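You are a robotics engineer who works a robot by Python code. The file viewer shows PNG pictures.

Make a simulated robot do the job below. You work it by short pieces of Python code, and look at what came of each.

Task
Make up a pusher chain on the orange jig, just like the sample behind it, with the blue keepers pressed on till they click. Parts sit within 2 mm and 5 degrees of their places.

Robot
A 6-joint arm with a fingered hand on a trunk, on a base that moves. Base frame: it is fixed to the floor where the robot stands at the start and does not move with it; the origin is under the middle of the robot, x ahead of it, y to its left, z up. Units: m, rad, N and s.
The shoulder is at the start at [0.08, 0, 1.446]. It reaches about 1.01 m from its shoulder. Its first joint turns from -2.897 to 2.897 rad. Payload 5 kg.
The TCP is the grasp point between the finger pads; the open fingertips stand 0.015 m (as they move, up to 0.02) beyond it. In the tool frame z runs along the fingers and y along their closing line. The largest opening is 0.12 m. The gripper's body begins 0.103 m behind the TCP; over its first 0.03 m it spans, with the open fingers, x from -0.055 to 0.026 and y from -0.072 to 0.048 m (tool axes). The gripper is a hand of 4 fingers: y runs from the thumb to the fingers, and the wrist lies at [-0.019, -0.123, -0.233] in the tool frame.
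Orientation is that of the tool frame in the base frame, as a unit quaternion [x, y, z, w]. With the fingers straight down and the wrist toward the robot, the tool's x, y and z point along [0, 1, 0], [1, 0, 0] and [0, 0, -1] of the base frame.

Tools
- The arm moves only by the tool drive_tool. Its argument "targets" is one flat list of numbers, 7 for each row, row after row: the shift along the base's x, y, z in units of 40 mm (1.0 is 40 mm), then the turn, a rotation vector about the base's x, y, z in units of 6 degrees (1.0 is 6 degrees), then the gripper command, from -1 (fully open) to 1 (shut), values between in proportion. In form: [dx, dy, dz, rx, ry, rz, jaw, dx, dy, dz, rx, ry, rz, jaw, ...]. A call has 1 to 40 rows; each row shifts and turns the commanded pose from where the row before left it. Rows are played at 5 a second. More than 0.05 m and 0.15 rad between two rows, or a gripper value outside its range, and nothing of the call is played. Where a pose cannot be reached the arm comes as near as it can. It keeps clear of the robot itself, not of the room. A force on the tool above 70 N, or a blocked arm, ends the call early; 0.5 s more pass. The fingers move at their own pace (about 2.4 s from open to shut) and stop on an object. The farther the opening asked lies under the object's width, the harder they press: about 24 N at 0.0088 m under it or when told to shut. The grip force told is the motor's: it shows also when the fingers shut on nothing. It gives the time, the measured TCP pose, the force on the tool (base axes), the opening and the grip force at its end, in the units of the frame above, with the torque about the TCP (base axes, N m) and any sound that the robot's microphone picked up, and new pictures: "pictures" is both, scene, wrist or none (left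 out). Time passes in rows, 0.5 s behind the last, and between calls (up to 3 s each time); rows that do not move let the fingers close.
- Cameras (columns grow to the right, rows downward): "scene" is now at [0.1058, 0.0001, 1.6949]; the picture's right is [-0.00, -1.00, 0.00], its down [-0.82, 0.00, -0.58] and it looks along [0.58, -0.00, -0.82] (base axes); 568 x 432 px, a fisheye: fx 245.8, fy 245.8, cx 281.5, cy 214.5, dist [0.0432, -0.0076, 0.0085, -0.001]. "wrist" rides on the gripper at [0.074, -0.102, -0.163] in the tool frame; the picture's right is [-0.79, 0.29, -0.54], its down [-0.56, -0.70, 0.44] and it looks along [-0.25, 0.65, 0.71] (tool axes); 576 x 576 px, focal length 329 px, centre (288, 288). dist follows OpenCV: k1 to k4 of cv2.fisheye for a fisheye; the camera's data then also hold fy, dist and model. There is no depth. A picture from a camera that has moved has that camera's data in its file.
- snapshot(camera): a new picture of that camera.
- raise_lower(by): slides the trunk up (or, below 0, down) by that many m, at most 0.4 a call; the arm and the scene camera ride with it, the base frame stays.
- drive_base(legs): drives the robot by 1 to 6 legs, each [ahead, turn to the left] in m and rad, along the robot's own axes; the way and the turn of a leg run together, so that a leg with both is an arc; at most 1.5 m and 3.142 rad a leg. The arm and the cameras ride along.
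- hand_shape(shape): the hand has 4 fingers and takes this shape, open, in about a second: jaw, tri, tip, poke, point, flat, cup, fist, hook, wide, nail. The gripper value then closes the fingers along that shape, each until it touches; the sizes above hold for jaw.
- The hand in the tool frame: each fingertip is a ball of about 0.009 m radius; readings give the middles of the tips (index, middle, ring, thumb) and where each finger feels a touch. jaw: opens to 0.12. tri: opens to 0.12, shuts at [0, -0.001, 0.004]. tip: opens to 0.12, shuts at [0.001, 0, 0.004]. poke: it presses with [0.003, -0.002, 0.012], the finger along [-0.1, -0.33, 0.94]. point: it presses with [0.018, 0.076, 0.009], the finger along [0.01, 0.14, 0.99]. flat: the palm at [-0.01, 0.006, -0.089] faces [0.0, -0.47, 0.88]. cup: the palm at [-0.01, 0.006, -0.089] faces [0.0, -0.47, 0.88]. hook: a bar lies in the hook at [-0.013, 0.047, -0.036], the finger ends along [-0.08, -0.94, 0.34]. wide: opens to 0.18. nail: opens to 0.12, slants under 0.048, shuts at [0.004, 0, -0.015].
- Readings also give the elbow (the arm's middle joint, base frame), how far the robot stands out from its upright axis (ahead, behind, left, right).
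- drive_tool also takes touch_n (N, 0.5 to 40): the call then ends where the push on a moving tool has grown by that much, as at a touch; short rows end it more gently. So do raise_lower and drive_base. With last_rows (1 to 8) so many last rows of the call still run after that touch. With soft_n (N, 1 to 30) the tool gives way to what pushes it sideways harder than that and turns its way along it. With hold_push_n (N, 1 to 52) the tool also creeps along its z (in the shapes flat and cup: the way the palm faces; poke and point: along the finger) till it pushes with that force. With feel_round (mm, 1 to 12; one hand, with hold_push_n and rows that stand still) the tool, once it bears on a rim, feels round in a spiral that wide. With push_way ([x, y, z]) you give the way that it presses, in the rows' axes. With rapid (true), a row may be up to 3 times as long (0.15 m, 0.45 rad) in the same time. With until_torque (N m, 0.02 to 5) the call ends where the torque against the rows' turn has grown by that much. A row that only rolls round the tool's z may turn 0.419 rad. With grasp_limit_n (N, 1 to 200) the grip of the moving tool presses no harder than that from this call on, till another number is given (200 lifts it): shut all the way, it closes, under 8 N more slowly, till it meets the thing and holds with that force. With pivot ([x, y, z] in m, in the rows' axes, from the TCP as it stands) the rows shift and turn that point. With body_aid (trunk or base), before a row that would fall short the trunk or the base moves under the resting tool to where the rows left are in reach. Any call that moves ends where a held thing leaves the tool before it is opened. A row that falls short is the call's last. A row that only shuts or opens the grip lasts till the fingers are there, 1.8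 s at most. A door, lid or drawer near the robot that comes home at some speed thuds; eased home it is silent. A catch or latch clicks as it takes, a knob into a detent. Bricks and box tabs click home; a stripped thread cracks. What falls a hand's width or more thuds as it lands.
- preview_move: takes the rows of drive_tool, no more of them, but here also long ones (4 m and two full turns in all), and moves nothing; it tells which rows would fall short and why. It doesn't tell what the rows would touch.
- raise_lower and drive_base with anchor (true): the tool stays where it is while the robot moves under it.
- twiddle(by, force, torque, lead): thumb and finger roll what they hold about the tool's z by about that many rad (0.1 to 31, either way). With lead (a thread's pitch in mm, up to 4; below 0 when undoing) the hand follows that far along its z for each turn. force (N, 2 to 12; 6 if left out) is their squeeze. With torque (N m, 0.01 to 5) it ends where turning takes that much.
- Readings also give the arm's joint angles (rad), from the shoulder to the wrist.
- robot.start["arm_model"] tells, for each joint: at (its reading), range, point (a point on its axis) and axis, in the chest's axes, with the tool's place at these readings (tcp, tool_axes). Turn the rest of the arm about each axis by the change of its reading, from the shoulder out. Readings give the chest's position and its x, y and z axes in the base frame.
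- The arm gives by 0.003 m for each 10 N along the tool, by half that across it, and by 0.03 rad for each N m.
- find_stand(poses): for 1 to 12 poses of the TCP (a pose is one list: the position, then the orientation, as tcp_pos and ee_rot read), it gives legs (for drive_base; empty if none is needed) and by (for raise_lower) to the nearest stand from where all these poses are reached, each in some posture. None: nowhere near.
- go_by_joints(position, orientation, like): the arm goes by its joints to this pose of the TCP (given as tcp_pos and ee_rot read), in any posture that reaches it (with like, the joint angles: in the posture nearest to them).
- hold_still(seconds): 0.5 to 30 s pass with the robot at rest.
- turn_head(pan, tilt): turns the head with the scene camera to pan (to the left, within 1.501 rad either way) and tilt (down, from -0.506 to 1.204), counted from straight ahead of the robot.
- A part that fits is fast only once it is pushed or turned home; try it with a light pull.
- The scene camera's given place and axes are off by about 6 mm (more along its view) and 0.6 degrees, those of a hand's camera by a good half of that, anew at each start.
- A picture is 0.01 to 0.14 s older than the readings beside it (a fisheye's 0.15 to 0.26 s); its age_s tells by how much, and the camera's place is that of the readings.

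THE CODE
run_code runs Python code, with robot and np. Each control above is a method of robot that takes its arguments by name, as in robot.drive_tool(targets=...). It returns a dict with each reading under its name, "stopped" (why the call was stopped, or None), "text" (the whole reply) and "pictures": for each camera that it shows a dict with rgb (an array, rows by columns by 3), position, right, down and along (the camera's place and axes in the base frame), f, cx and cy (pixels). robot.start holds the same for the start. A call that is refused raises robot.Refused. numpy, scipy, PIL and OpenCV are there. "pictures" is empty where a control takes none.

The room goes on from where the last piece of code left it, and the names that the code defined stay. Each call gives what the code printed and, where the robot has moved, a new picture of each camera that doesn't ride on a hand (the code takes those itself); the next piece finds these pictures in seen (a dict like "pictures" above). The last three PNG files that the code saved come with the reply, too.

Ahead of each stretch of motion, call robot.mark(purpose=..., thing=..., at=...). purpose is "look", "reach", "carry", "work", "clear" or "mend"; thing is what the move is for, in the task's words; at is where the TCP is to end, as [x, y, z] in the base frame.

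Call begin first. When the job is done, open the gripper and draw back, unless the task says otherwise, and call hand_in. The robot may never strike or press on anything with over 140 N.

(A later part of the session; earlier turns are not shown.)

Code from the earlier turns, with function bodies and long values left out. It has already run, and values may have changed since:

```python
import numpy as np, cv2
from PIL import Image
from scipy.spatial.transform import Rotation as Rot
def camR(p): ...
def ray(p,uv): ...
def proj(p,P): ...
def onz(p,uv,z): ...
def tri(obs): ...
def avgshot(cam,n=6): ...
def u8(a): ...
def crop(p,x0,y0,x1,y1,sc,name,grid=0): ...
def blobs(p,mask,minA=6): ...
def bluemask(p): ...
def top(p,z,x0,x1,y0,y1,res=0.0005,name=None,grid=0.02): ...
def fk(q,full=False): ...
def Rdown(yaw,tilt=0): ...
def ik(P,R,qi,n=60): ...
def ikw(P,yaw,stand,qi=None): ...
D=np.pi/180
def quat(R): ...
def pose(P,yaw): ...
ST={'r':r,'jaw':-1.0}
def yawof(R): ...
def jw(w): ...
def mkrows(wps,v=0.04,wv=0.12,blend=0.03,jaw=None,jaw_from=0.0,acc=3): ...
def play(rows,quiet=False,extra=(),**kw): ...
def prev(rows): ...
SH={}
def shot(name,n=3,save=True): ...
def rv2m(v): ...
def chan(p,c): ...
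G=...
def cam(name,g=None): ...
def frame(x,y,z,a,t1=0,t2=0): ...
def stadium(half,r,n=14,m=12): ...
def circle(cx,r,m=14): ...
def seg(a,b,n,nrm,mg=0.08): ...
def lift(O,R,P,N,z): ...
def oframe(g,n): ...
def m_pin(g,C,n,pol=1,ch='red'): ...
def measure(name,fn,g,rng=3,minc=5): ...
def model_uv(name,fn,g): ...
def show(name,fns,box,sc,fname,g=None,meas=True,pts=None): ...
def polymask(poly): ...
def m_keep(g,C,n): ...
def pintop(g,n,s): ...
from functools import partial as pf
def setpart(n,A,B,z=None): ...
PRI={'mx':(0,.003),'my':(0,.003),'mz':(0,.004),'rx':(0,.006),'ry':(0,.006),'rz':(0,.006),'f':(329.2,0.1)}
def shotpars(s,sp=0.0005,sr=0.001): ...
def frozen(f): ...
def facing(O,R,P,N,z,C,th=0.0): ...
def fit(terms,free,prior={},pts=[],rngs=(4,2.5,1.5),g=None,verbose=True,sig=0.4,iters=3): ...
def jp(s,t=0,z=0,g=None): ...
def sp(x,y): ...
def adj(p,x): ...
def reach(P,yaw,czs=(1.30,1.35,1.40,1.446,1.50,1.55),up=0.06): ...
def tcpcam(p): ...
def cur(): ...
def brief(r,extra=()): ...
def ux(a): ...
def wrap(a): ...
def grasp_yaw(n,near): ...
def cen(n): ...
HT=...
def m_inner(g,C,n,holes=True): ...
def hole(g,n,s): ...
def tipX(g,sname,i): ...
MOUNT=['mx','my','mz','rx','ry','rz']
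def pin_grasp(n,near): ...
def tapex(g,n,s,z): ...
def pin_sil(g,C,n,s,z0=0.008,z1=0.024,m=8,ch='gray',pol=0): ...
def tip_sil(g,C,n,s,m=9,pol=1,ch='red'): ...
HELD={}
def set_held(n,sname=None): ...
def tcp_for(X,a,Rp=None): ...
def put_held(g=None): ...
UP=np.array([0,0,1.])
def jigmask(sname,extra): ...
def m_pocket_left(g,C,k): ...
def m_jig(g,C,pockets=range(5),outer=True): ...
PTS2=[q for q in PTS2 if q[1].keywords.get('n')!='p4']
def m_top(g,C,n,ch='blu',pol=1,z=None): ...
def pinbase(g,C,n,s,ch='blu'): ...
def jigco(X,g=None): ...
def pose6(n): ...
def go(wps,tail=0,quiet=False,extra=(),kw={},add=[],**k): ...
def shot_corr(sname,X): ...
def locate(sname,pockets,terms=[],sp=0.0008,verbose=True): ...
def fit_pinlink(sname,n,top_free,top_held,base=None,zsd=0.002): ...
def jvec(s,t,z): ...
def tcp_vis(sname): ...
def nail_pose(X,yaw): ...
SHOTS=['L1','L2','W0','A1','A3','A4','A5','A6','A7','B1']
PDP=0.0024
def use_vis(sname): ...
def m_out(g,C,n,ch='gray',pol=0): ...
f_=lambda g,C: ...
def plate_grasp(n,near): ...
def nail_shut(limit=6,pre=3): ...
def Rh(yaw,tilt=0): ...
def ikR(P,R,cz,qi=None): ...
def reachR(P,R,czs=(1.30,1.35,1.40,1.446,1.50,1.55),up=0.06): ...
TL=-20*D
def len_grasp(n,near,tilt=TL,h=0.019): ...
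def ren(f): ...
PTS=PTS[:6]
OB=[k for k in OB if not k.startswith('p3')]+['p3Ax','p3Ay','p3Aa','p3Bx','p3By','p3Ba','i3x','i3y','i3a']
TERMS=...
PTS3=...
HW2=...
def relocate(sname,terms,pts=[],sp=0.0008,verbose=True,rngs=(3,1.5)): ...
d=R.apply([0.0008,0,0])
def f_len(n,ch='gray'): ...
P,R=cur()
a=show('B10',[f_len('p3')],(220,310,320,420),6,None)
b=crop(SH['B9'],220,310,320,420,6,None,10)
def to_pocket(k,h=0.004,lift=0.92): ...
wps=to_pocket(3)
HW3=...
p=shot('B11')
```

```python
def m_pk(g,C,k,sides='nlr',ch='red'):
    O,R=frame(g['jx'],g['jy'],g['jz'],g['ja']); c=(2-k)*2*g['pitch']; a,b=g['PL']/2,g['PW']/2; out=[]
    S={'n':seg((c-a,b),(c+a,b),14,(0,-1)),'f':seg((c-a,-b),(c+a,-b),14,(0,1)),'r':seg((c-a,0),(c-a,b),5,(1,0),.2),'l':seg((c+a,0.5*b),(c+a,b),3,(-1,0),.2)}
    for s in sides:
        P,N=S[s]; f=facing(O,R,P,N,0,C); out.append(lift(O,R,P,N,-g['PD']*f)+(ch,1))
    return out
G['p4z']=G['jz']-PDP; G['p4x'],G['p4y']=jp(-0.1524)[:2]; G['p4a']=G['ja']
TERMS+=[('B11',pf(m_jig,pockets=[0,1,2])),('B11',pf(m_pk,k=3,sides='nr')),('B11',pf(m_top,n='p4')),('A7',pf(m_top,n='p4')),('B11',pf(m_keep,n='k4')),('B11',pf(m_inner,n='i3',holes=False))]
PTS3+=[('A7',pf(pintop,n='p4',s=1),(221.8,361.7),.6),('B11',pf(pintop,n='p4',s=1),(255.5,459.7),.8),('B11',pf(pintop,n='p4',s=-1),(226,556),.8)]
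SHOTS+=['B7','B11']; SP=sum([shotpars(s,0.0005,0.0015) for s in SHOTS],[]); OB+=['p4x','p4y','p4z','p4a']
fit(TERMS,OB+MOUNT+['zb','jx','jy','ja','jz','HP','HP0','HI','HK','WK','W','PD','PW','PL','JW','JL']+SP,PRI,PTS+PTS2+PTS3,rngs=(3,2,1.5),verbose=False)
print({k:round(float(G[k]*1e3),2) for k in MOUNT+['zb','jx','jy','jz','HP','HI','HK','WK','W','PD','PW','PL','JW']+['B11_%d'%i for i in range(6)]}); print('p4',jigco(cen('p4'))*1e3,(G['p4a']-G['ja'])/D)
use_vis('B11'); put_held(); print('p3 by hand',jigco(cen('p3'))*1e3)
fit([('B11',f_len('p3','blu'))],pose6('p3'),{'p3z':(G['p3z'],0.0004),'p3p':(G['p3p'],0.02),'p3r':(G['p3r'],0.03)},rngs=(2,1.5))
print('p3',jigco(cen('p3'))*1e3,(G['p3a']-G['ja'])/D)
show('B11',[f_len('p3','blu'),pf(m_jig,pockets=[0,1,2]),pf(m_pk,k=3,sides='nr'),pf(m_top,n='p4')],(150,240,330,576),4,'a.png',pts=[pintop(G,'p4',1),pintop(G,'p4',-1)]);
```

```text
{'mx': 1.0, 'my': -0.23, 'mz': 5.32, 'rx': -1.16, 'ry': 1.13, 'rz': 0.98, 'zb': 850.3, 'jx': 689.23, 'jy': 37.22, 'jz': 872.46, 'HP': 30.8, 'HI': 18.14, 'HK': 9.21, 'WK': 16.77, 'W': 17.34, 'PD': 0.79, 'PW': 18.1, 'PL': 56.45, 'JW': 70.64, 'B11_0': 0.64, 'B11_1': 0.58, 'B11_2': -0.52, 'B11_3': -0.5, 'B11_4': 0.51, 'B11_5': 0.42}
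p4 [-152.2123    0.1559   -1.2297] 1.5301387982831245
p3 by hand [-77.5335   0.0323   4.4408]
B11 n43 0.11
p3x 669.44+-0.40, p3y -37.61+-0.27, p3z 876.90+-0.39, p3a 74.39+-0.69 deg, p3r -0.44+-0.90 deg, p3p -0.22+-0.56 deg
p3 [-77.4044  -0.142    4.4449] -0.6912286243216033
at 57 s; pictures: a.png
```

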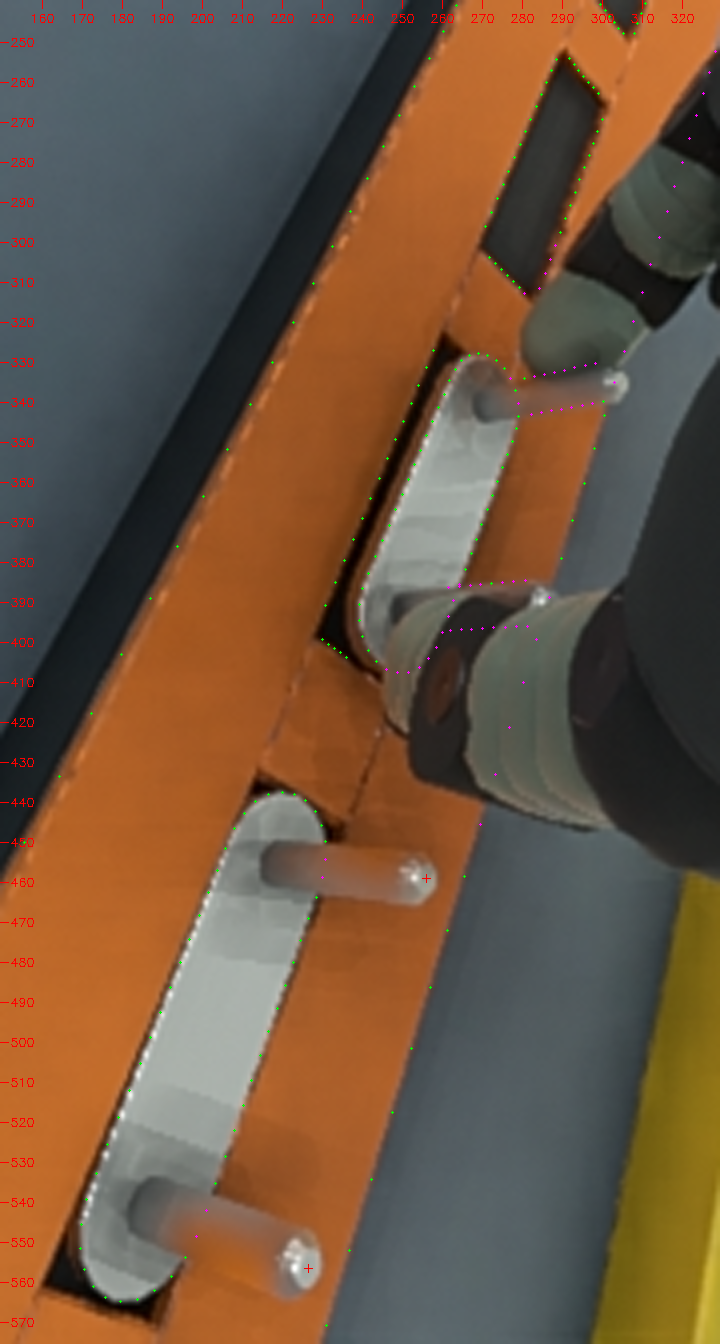

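```python
PDP=0.0018
set_held('p3'); 
def settle_in(k,extra_down=0.0008,hmid=0.002,touch=3):
    P,R=cur(); n=HELD['n']; O,Rp=oframe(G,n); da=G['ja']-G[n+'a']; Rt=Rot.from_rotvec([0,0,da])*R
    X=jp((2-k)*0.0762,0,0); Pt=X-Rt.apply(HELD['t'])
    return go([(Pt+hmid*UP,Rt),(Pt-(PDP+extra_down)*UP,Rt)],v=0.002,wv=0.02,acc=1,blend=0.0005,kw=dict(touch_n=touch),extra=('fingertips',))
r=settle_in(3)
p=shot('B12',save=False); p['mask']=HW3
relocate('B12',[pf(m_jig,pockets=[0,1,2]),pf(m_top,n='p4'),pf(m_pk,k=3,sides='r')]); put_held(); print('p3 by hand',jigco(cen('p3'))*1e3)
fit([('B12',f_len('p3','blu'))],pose6('p3'),{'p3z':(G['p3z'],0.0004),'p3p':(G['p3p'],0.02),'p3r':(G['p3r'],0.03)},rngs=(2,1.5))
print('p3',jigco(cen('p3'))*1e3,(G['p3a']-G['ja'])/D)
crop(SH['B12'],200,290,350,470,6,'a.png',10);
```

```text
t 58.5 tcp [ 0.6684 -0.0324  0.8955] yaw 74.25 z_t [ 0.305 -0.094] F [0.2, -1.4, 1.8] w 0.041 gf 5.8 stop: None
    fingertips: [[-0.0003, 0.0276, 0.0035], [-0.0104, -0.0038, -0.0646], [-0.0332, -0.0072, -0.0726], [0.0007, -0.0297, 0.003]]
    touch: [[-0.0009, 0.0222, 0.0051], -, -, [-0.0013, -0.0231, 0.004]]
    off aim (mm, mrad) [ 1.3  2.5  2.1 -2.  -0.6 -3.9]
B12 n205 0.32 | B12 n42 0.25 | B12 n5 0.18
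B12_0 -0.92+-0.25, B12_1 -0.82+-0.23, B12_2 -0.47+-0.35, B12_3 1.41+-0.80, B12_4 0.57+-1.32, B12_5 0.03+-0.70
p3 by hand [-74.3835   0.2167  -0.9393]
B12 n38 0.16
p3x 671.70+-0.41, p3y -33.90+-0.39, p3z 871.56+-0.39, p3a 74.25+-0.94 deg, p3r 0.19+-0.95 deg, p3p -0.90+-0.80 deg
p3 [-73.2398  -1.3702  -0.8954] -0.829700051853088
at 58 s; pictures: scene, a.png
```

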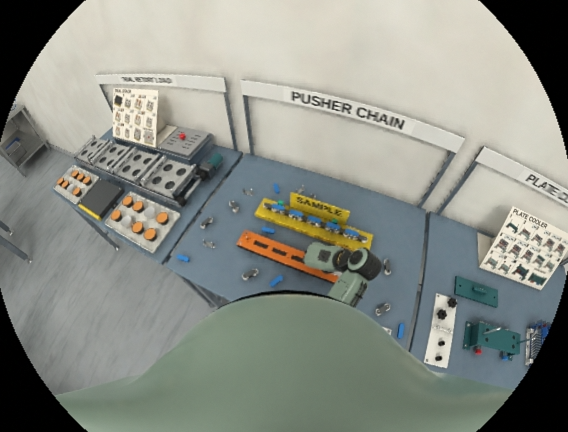

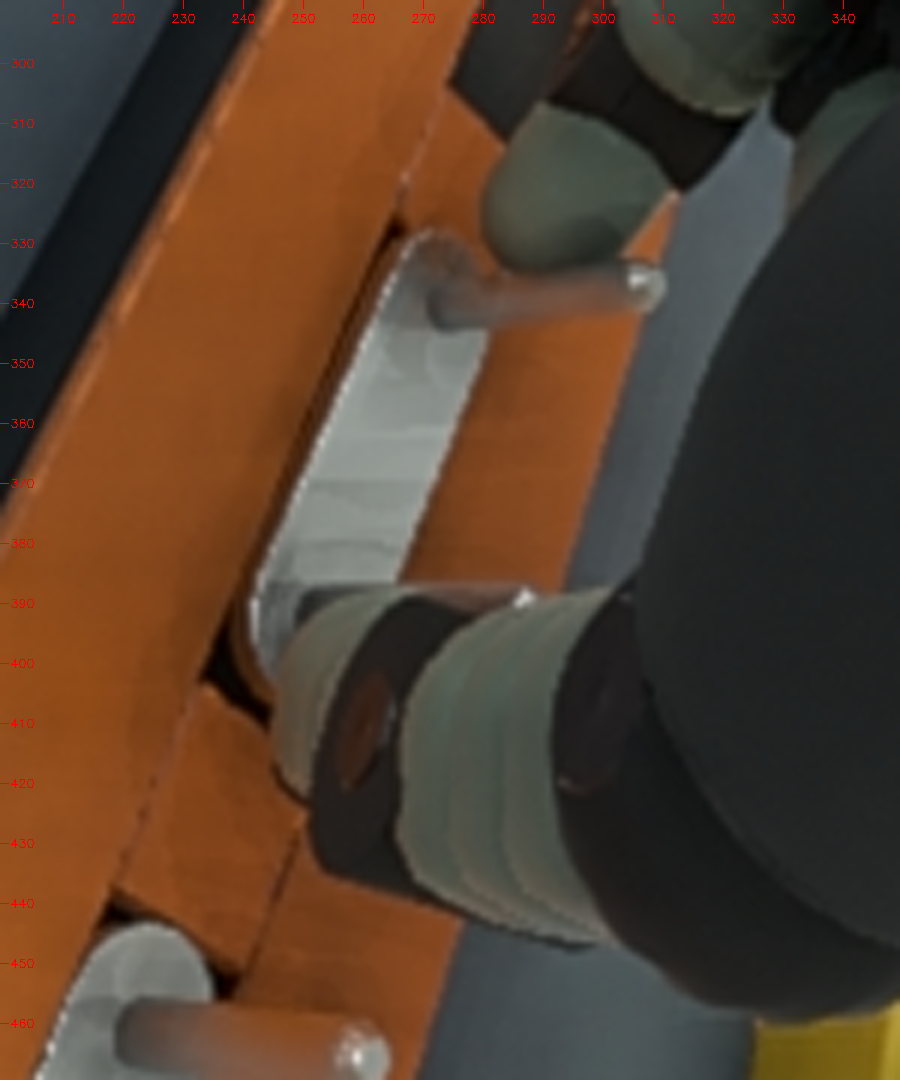

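```python
P,R=cur()
r=go([(P+jvec(-0.0017,0,0.0003),None),(P+jvec(-0.0017,0,-0.0015),None)],v=0.001,acc=1,blend=0.0002,kw=dict(touch_n=3),extra=('fingertips',))
p=shot('B13',save=False); p['mask']=HW3
relocate('B13',[pf(m_jig,pockets=[0,1,2]),pf(m_top,n='p4'),pf(m_pk,k=3,sides='r')]); put_held(); print('p3 by hand',jigco(cen('p3'))*1e3)
G['p3z']=G['p4z']
fit([('B13',f_len('p3','blu'))],pose6('p3'),{'p3z':(G['p4z'],0.0002),'p3p':(0,0.02),'p3r':(0,0.03)},rngs=(3,2,1.5))
print('p3',jigco(cen('p3'))*1e3,(G['p3a']-G['ja'])/D)
crop(SH['B13'],200,290,350,470,6,'a.png',10);
```

```text
t 59.8 tcp [ 0.668  -0.0355  0.8952] yaw 74.23 z_t [ 0.306 -0.094] F [0.9, 0.0, 2.6] w 0.04 gf 6.6 stop: None
    fingertips: [[-0.0002, 0.028, 0.0055], [-0.0115, -0.0029, -0.0694], [-0.0333, -0.0045, -0.0784], [-0.0006, -0.0297, 0.0035]]
    touch: [[0.0, 0.0207, 0.0056], -, -, [-0.0022, -0.0215, 0.0041]]
    off aim (mm, mrad) [ 1.  -0.9  1.6 -0.6 -1.2 -0.2]
B13 n203 0.34 | B13 n48 0.30 | B13 n5 0.69
B13_0 -0.73+-0.23, B13_1 0.44+-0.23, B13_2 -1.54+-0.31, B13_3 0.61+-0.77, B13_4 1.67+-1.30, B13_5 -0.20+-0.69
p3 by hand [-76.4045   0.0345  -2.5724]
B13 n41 0.50
p3x 669.62+-0.25, p3y -35.61+-0.30, p3z 871.21+-0.20, p3a 75.32+-0.97 deg, p3r 5.59+-1.03 deg, p3p -0.11+-0.70 deg
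p3 [-75.4203   0.1976  -1.2542] 0.24379220865932758
at 60 s; pictures: scene, a.png
```

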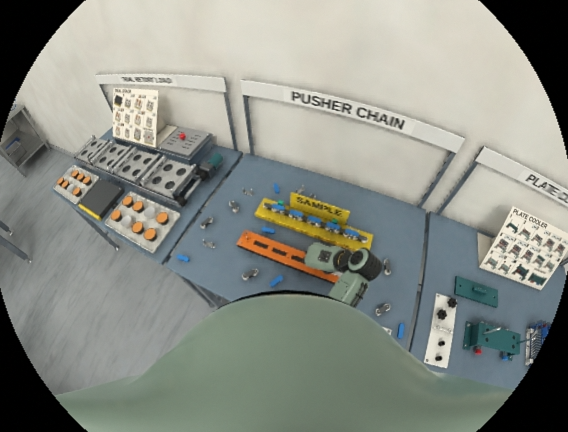

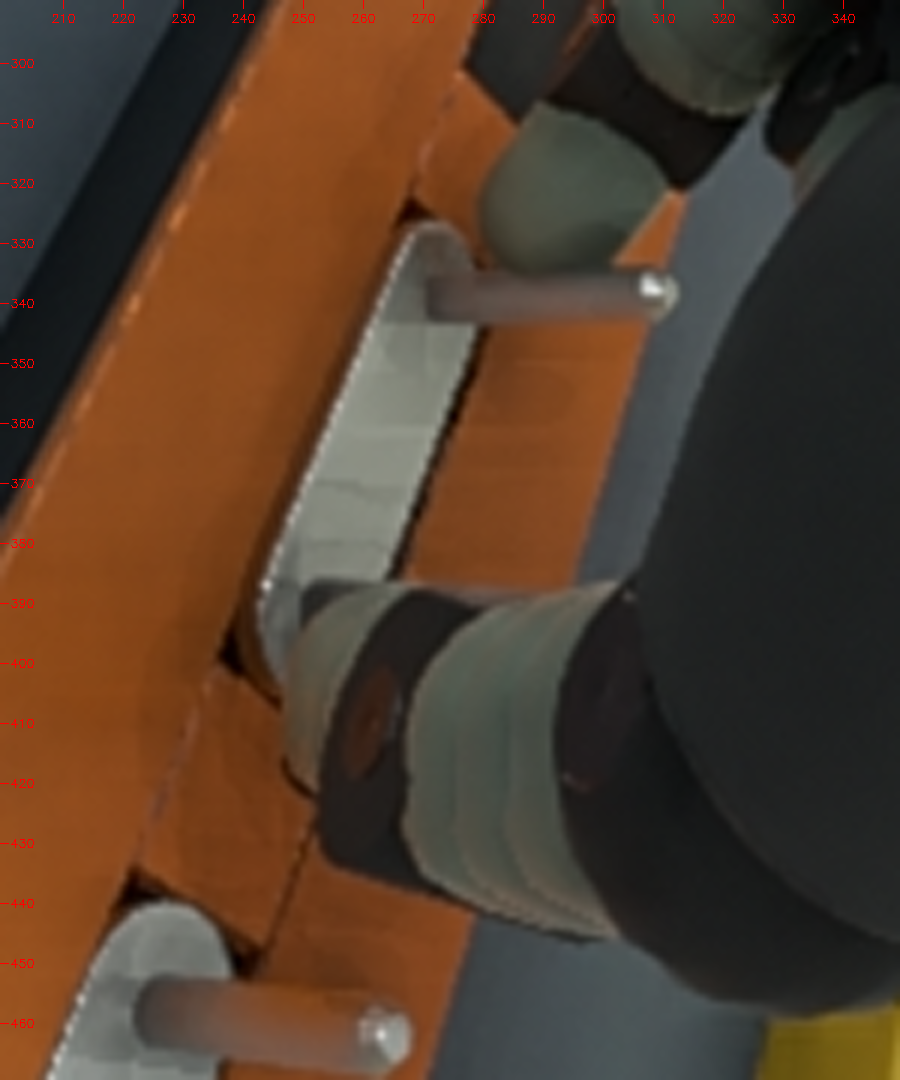

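```python
P,R=cur()
r=go([(P+jvec(0,0,0.0018),None),(P+jvec(0,-0.0011,0.0018),None),(P+jvec(0,-0.0011,-0.0005),None)],v=0.001,acc=1,blend=0.0002,extra=('fingertips',))
p=shot('B14',save=False); p['mask']=HW3
relocate('B14',[pf(m_jig,pockets=[0,1,2]),pf(m_top,n='p4'),pf(m_pk,k=3,sides='r')]); put_held(); print('p3 by hand',jigco(cen('p3'))*1e3)
G['p3z']=G['p4z']
fit([('B14',f_len('p3','blu'))],pose6('p3'),{'p3z':(G['p4z'],0.0002),'p3p':(0,0.02),'p3r':(0,0.1)},rngs=(3,2,1.5))
print('p3',jigco(cen('p3'))*1e3,(G['p3a']-G['ja'])/D)
crop(SH['B14'],200,290,350,470,6,'a.png',10);
```

```text
t 61.4 tcp [ 0.6684 -0.0367  0.8926] yaw 74.72 z_t [ 0.306 -0.09 ] F [-0.1, -0.5, 0.1] w 0.0373 gf 3.3 stop: None
    fingertips: [[-0.0002, 0.028, 0.0055], [-0.0109, -0.0044, -0.0643], [-0.0332, -0.0069, -0.0734], [0.0003, -0.03, 0.005]]
    touch: [[-0.0021, 0.0209, 0.0061], -, -, [-0.0016, -0.0216, 0.0049]]
    off aim (mm, mrad) [ 0.3 -1.4 -0.4 -0.  -0.6  8.8]
B14 n204 0.35 | B14 n48 0.30 | B14 n5 0.87
B14_0 -0.06+-0.23, B14_1 0.75+-0.23, B14_2 -0.32+-0.31, B14_3 0.39+-0.77, B14_4 0.93+-1.31, B14_5 0.50+-0.68
p3 by hand [-76.8552  -1.2646  -3.8746]
B14 n45 0.14
p3x 668.80+-0.24, p3y -37.70+-0.27, p3z 871.22+-0.20, p3a 74.35+-0.93 deg, p3r 8.46+-0.81 deg, p3p 0.23+-0.69 deg
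p3 [-77.6475   0.4474  -1.2406] -0.7272930842926645
at 61 s; pictures: scene, a.png
```

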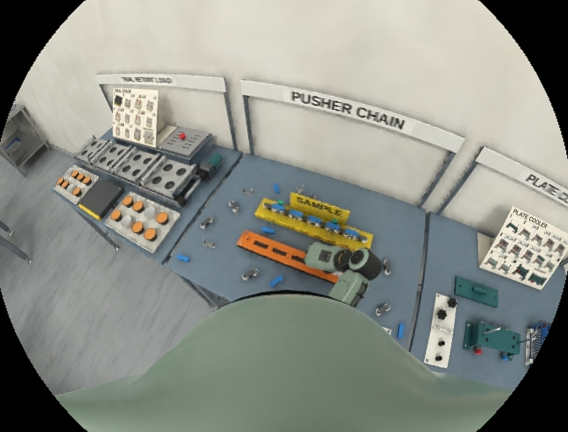

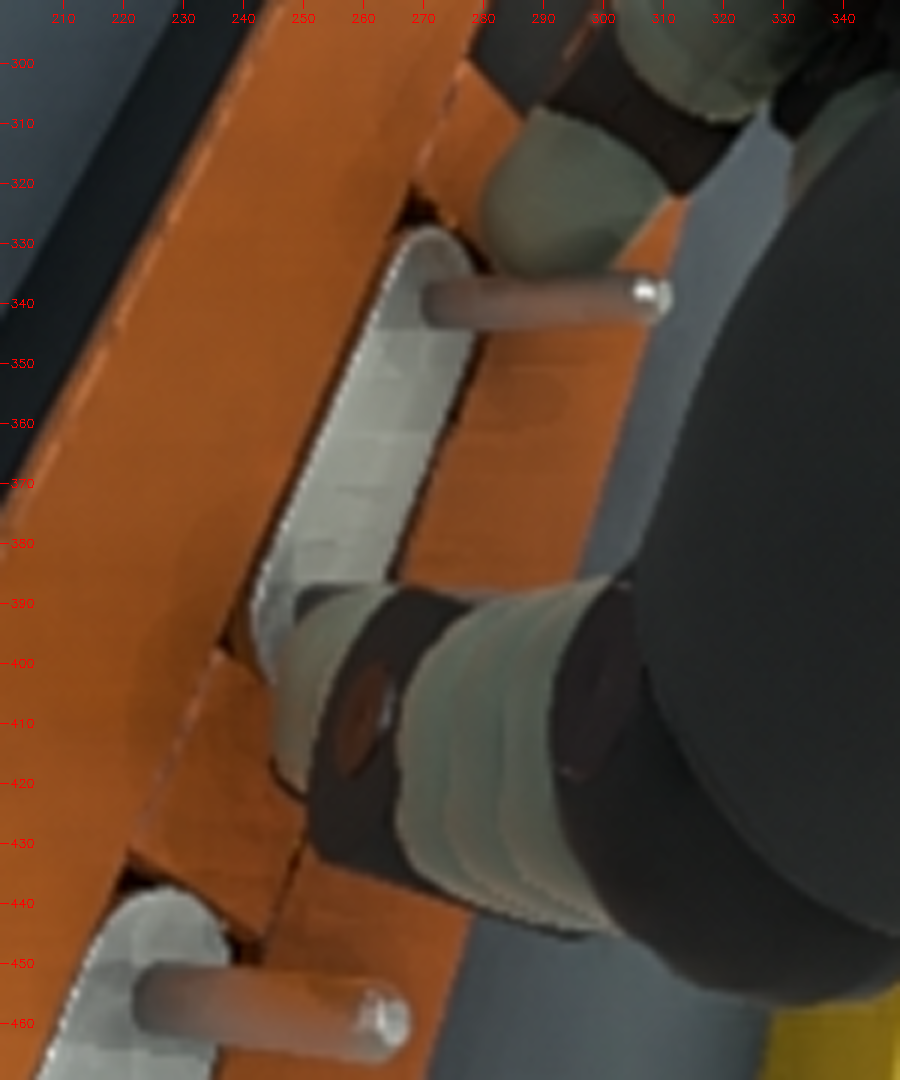

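```python
def rect(sname,s0,s1,z,res=0.0001,t0=-0.022,t1=0.016):
    c=cam(sname); ss=np.arange(s1,s0,-res); tt=np.arange(t0,t1,res); T,S=np.meshgrid(tt,ss,indexing='ij')
    O,R=frame(G['jx'],G['jy'],G['jz'],G['ja']); X=O+np.stack([S,T,np.full_like(S,z)],-1)@R.T
    uv=proj(c,X).astype(np.float32); a=u8(cv2.remap(SH[sname]['rgb'].astype(np.float32),uv[...,0],uv[...,1],cv2.INTER_CUBIC)*1.3).copy()
    def px(s,t): return (int(round((s1-s)/res)),int(round((t-t0)/res)))
    for k in range(5):
        c0=(2-k)*0.0762
        for ds in (-1,1):
            for dt in (-1,1): cv2.drawMarker(a,px(c0+ds*G['PL']/2,dt*G['PW']/2),(0,255,0),cv2.MARKER_CROSS,9,1)
    return a
Image.fromarray(np.vstack([rect(s,-0.19,-0.04,0.0,0.000125,-0.018,0.014) for s in ('B11','B12','B13','B14')])).save('a.png')
```

```text
at 61 s; pictures: a.png
```

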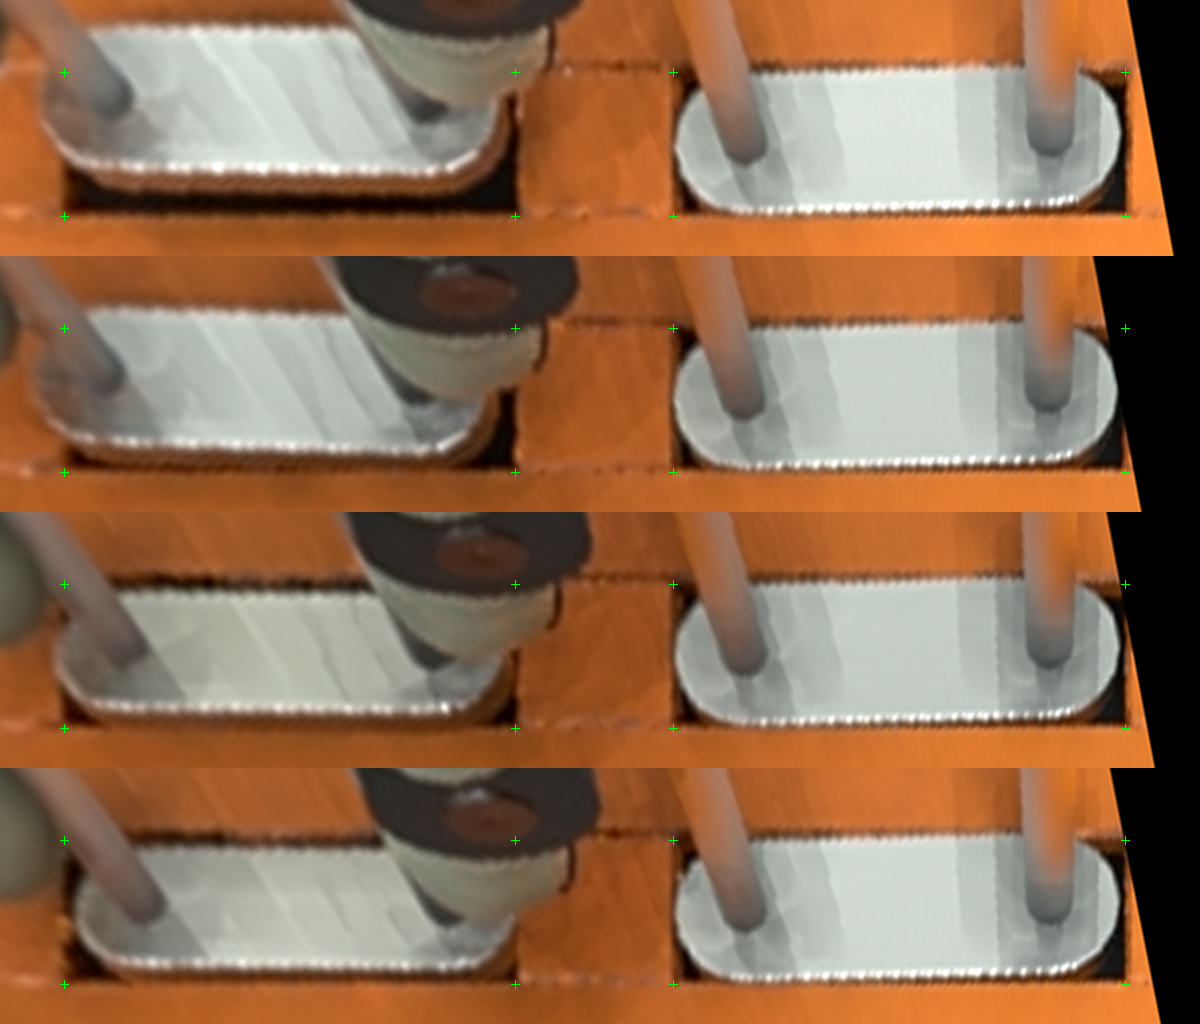

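```python
P,R=cur()
r=go([(P+jvec(0.0006,0,0.0014),None),(P+jvec(0.0019,-0.0005,0.0014),None),(P+jvec(0.0019,-0.002,0.0014),None),(P+jvec(0.0019,-0.002,0.0003),None)],v=0.001,acc=1,blend=0.0002,tail=1,extra=('fingertips',))
p=shot('B15',save=False); p['mask']=HW3
relocate('B15',[pf(m_jig,pockets=[0,1,2]),pf(m_top,n='p4')]); put_held(); print('p3 by hand',jigco(cen('p3'))*1e3)
G['p3z']=G['p4z']+0.001
fit([('B15',f_len('p3','blu'))],pose6('p3'),{'p3z':(G['p3z'],0.0002),'p3p':(0,0.02),'p3r':(0,0.2)},rngs=(3,2,1.5))
print('p3',jigco(cen('p3'))*1e3,(G['p3a']-G['ja'])/D)
Image.fromarray(np.vstack([rect(s,-0.19,-0.04,0.0,0.000125,-0.036,0.014) for s in ('B14','B15')])).save('a.png')
```

```text
t 63.2 tcp [ 0.6709 -0.0333  0.8932] yaw 74.80 z_t [ 0.305 -0.091] F [-1.0, 0.2, 2.4] w 0.0327 gf 5.4 stop: None
    fingertips: [[0.0002, 0.0238, 0.0053], [-0.0112, -0.0033, -0.0656], [-0.0328, -0.0071, -0.0739], [0.0007, -0.0258, 0.003]]
    touch: [[0.0033, 0.0229, 0.0133], -, -, [0.0011, -0.0245, 0.011]]
    off aim (mm, mrad) [ 0.2  1.2  0.7 -1.1 -0.5  0.8]
B15 n210 0.33 | B15 n44 0.27
B15_0 -0.32+-0.24, B15_1 -0.51+-0.24, B15_2 0.52+-0.34, B15_3 1.42+-0.80, B15_4 -0.40+-1.32, B15_5 -1.35+-0.68
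p3 by hand [-74.2641  -3.1692  -2.1818]
B15 n11 0.44
p3x 674.36+-0.51, p3y -37.84+-0.47, p3z 872.23+-0.20, p3a 81.28+-2.91 deg, p3r -6.85+-2.13 deg, p3p 0.27+-1.03 deg
p3 [-76.3551  -4.9576  -0.2338] 6.197617695322624
at 63 s; pictures: scene, a.png
```

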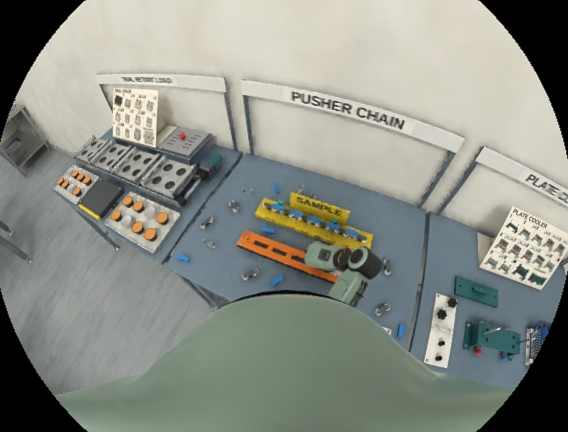

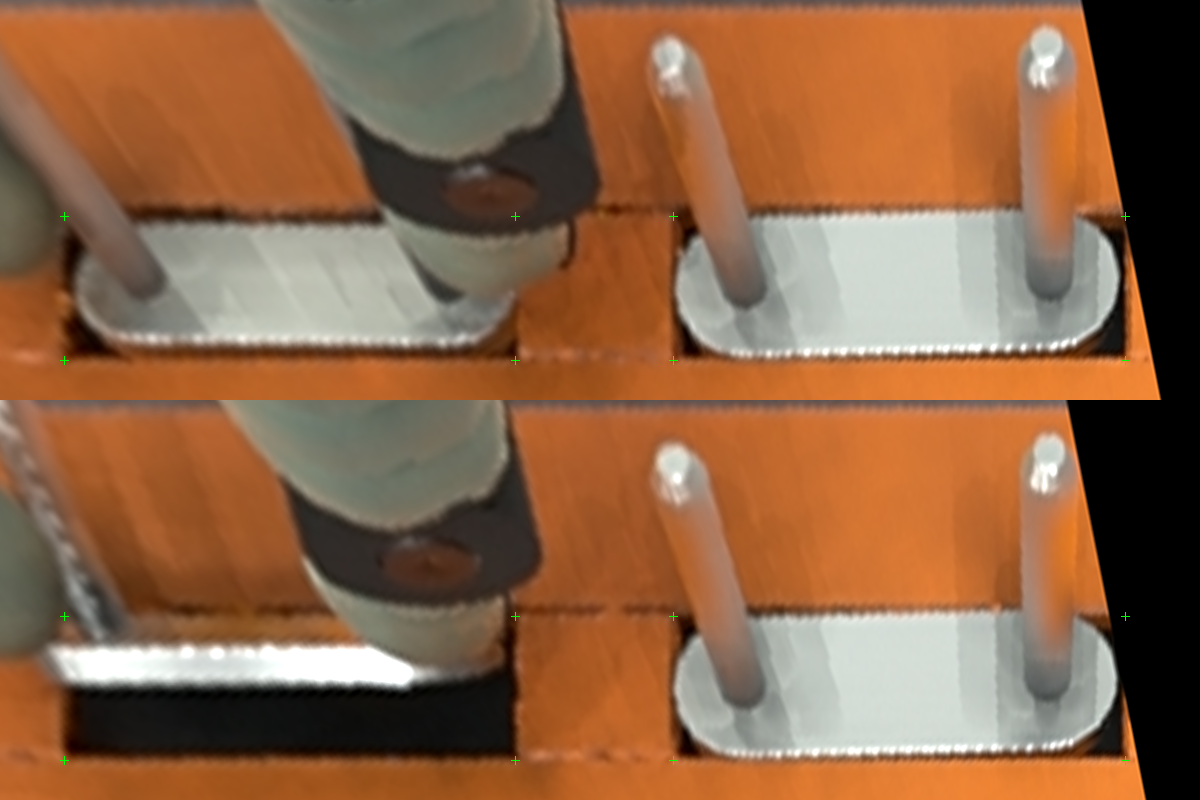

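```python
crop(SH['B15'],210,290,360,450,7,'a.png',10)
S=avgshot('scene',6); crop(S,280,230,380,310,10,'b.png',10)
P,R=cur(); print([jigco(P+R.apply(t))*1e3 for t in (SH['B15']['tips'][0],SH['B15']['tips'][3],[0.0033,0.0229,0.0133],[0.0011,-0.0245,0.011])])
print(r['text'])
```

```text
[array([-49.6438,  -2.084 ,  16.1337]), array([-99.2204,  -0.5095,  18.4536]), array([-50.5924,  -1.6857,   7.5686]), array([-97.983 ,  -2.687 ,  10.7349])]
clock: 63.2
tcp_pos: [0.6703, -0.0339, 0.8942]
ee_rot: [0.132, 0.978, -0.024, 0.16]
contact_force: [-1.0, 0.2, 2.4]
moment: [-0.02, 0.06, -0.03]
grip_width: 0.0327
gripper_force: 5.4
shape: tip
fingertips: [[0.0002, 0.0238, 0.0053], [-0.0112, -0.0033, -0.0656], [-0.0328, -0.0071, -0.0739], [0.0007, -0.0258, 0.003]]
touch: [[0.0033, 0.0229, 0.0133], -, -, [0.0011, -0.0245, 0.011]]
joint angles: [0.656, -0.073, 0.0, 2.009, 0.705, -1.742, -1.721]
elbow: [0.2913, 0.0255, 1.0373]
joints allow a turn about the tool's z of: [0.698, -0.524]
trunk travel left (down, up): [-0.725, 0.115]
robot x, y, heading: [0.2087, 0.0163, 0.149]
stands out: [0.497, 0.296, 0.338, 0.338]
chest position: [0.2082, 0.0161, 1.4458]
chest axes: [[0.9883, 0.1525, 0.0003], [-0.1525, 0.9883, -0.0001], [-0.0003, 0.0, 1.0]]
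head pan, tilt: [-0.003, 0.956]
at 63 s; pictures: a.png, b.png
```

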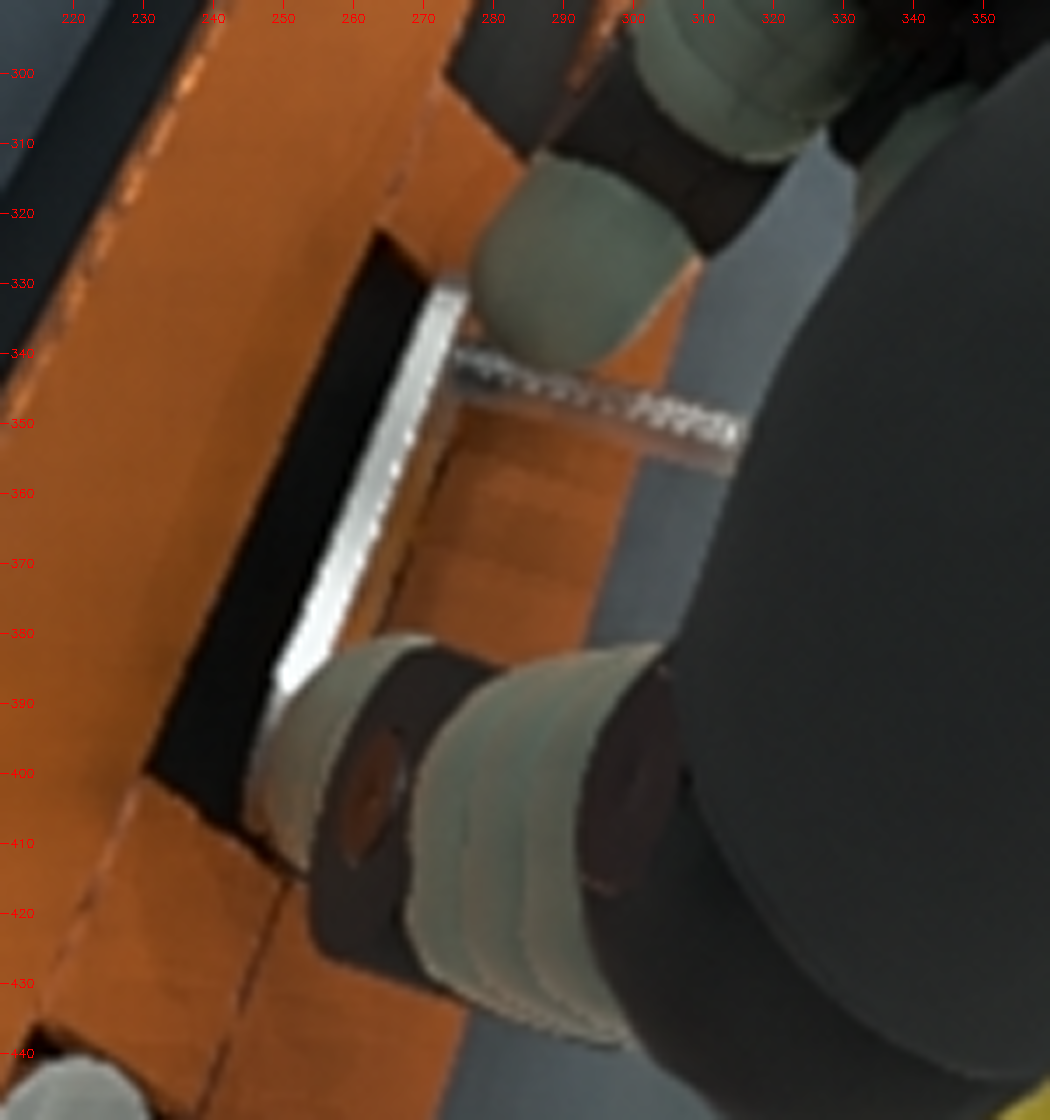

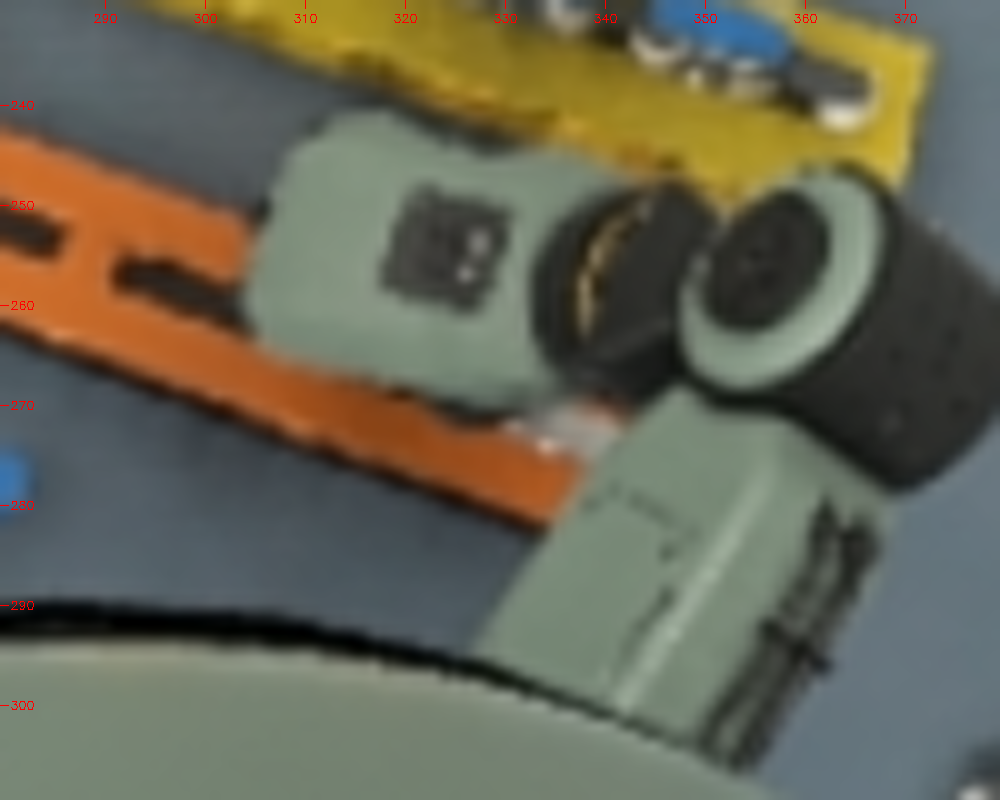

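```python
def m_side(g,C,n):
    O,R=oframe(g,n); P,N=seg((-0.012,g['W']/2),(0.018,g['W']/2),12,(0,1),0)
    out=[]
    for z,s in ((0.0001,-1),(g['T']-0.0001,1)):
        X,_=lift(O,R,P,N,z); out.append((X,np.tile(np.r_[s*R[:,2],R[:,0]],(len(X),1)),'blu',1))
    return out
best=[]
for th in (30,35,40,45,50,55):
    g=dict(G); t=th*D
    O=jp(-0.0762,-0.0075+0.0086*np.cos(t),-0.00125+0.0086*np.sin(t))
    g.update(p3x=O[0],p3y=O[1],p3z=O[2],p3a=G['ja'],p3r=t,p3p=0)
    best.append(show('B15',[pf(m_side,n='p3'),lambda g,C:pin_sil(g,C,'p3',1,0.003,0.029),pf(m_top,n='p3')],(235,315,325,415),4,None,g=g))
Image.fromarray(np.vstack([np.hstack(best[:3]),np.hstack(best[3:])])).save('a.png')
```

```text
at 63 s; pictures: a.png
```

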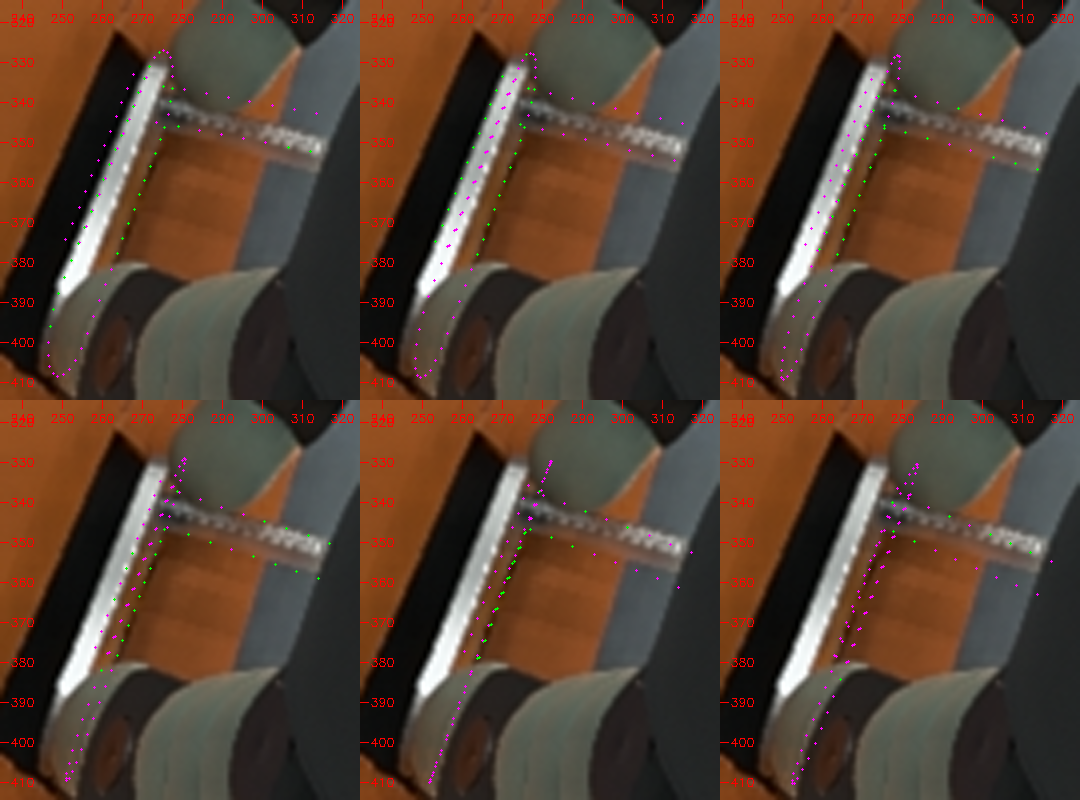

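```python
robot.mark(purpose='mend',thing='pin link',at=cur()[0].tolist())
r=play([[0]*6+[jw(w)] for w in (0.036,0.040,0.044,0.048,0.052,0.056)],extra=('fingertips',))
p=shot('B16',save=False); p['mask']=HW2
relocate('B16',[pf(m_jig,pockets=[0,1,2]),pf(m_top,n='p4')])
Image.fromarray(np.vstack([rect(s,-0.19,-0.04,0.0,0.000125,-0.036,0.014) for s in ('B16',)])).save('b.png')
crop(SH['B16'],210,290,360,450,6,'a.png',10);
```

```text
t 65.1 tcp [ 0.6706 -0.035   0.8936] yaw 74.74 z_t [ 0.306 -0.092] F [0.4, -0.6, -0.2] w 0.0548 gf 0.0 stop: None
    mean force: [-0.58, 0.06, 1.02]
    fingertips: [[0.0, 0.0359, 0.0046], [-0.0119, -0.0036, -0.0561], [-0.0332, -0.0095, -0.0669], [0.0003, -0.0374, 0.0034]]
B16 n207 0.36 | B16 n45 0.30
B16_0 0.32+-0.24, B16_1 0.71+-0.24, B16_2 -0.76+-0.32, B16_3 1.64+-0.79, B16_4 0.60+-1.32, B16_5 -0.01+-0.69
at 65 s; pictures: scene, b.png, a.png
```

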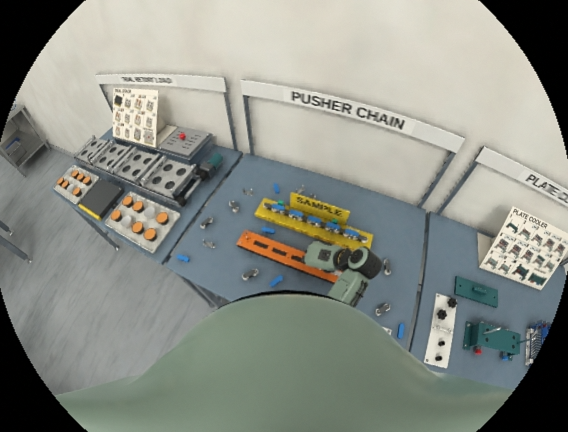

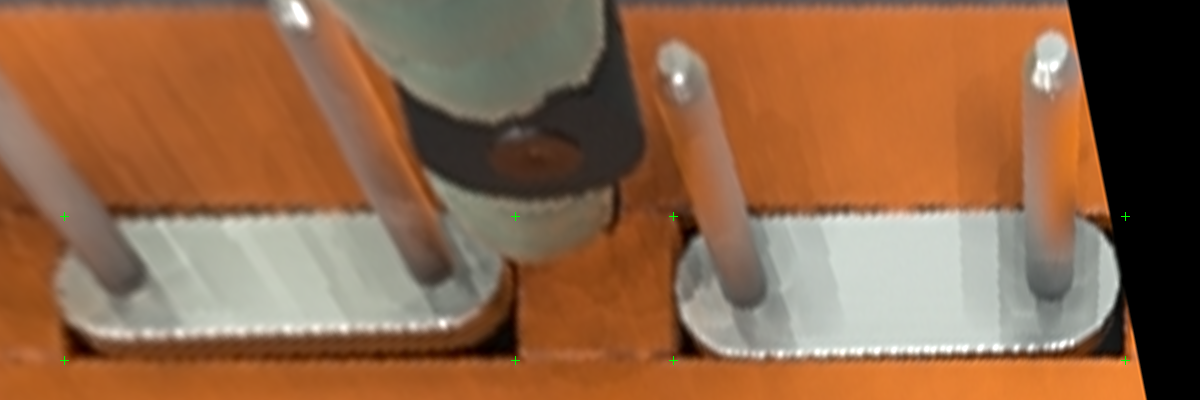

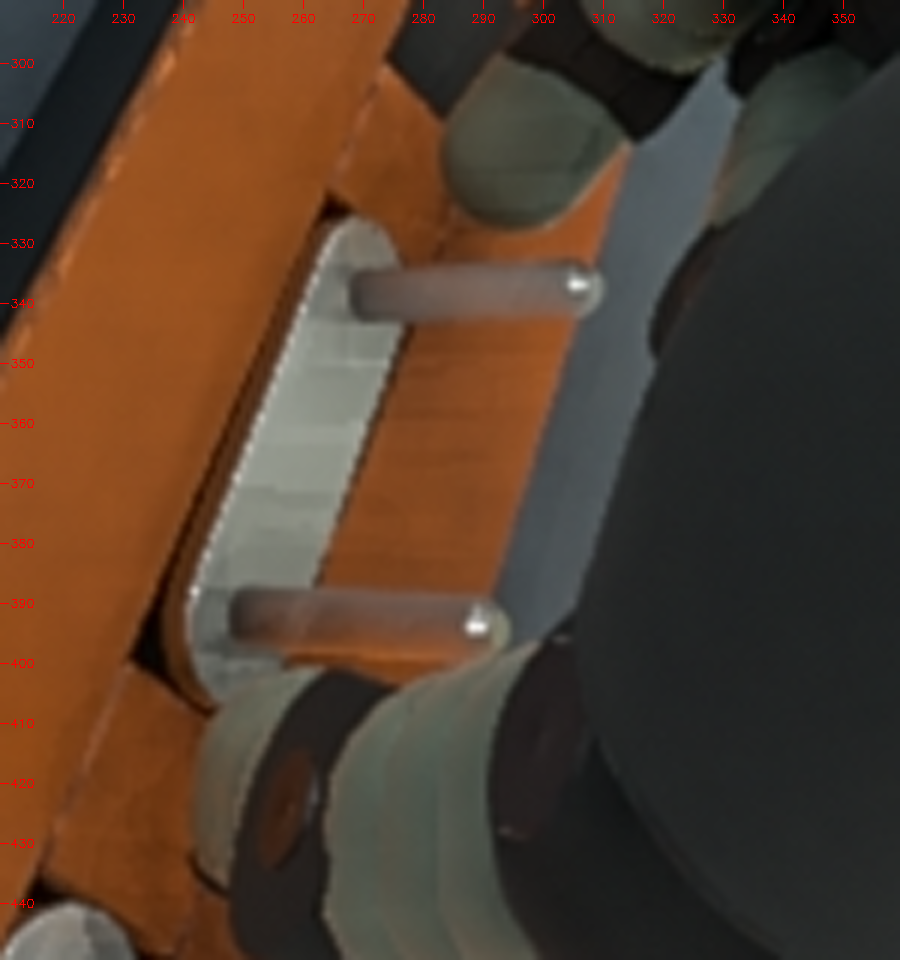

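```python
use_vis('B16'); P,R=cur(); Rt=Rh(G['ja']-3.3*D,TL)
mid=np.array([0.0008,-0.0017,0.0047])
def tips_at(s,t,z,Rt,mid=mid): return jp(s,t,z)-Rt.apply(mid)
print(jigco(P+R.apply(mid))*1e3)
robot.mark(purpose='mend',thing='pin link',at=tips_at(-0.0764,0.009,0.0145,Rt).tolist())
rows=mkrows([(tips_at(-0.0764,0.019,0.0165,Rt),Rt)],v=0.01,acc=2)
P1=tips_at(-0.0764,0.019,0.0165,Rt)
def lin(d,n,j): return [list(np.array(d)/n/0.04)+[0,0,0,j]]*n
j=jw(0.021)
rows+=[[0]*6+[j]]+lin(jvec(0,-0.005,-0.002),2,j)+lin(jvec(0,-0.005,0),4,j)+[[0]*6+[j]]+lin(jvec(0,0.004,0.001),2,j)+lin(jvec(0,0.006,0.012),2,j)
r=play(rows,extra=('fingertips',))
p=shot('B17',save=False); p['mask']=HT
relocate('B17',[pf(m_jig,pockets=[0,1,2]),pf(m_top,n='p4')])
Image.fromarray(np.vstack([rect(s,-0.19,-0.04,0.0,0.000125,-0.036,0.014) for s in ('B17',)])).save('b.png')
crop(SH['B17'],200,290,360,500,5,'a.png',10);
```

```text
[-75.3894  -1.2764  15.6777]
t 70.0 tcp [ 0.6516 -0.0315  0.9038] yaw 71.56 z_t [ 0.319 -0.105] F [0.8, -0.1, 0.1] w 0.0222 gf 0.1 stop: None
    fingertips: [[0.001, 0.0189, 0.0045], [-0.0108, -0.0033, -0.0547], [-0.0331, -0.0091, -0.0652], [-0.0006, -0.0197, 0.0032]]
B17 n199 0.41 | B17 n43 0.27
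B17_0 0.18+-0.28, B17_1 0.80+-0.29, B17_2 -0.19+-0.37, B17_3 1.31+-0.82, B17_4 0.63+-1.30, B17_5 1.29+-0.80
at 70 s; pictures: scene, b.png, a.png
```

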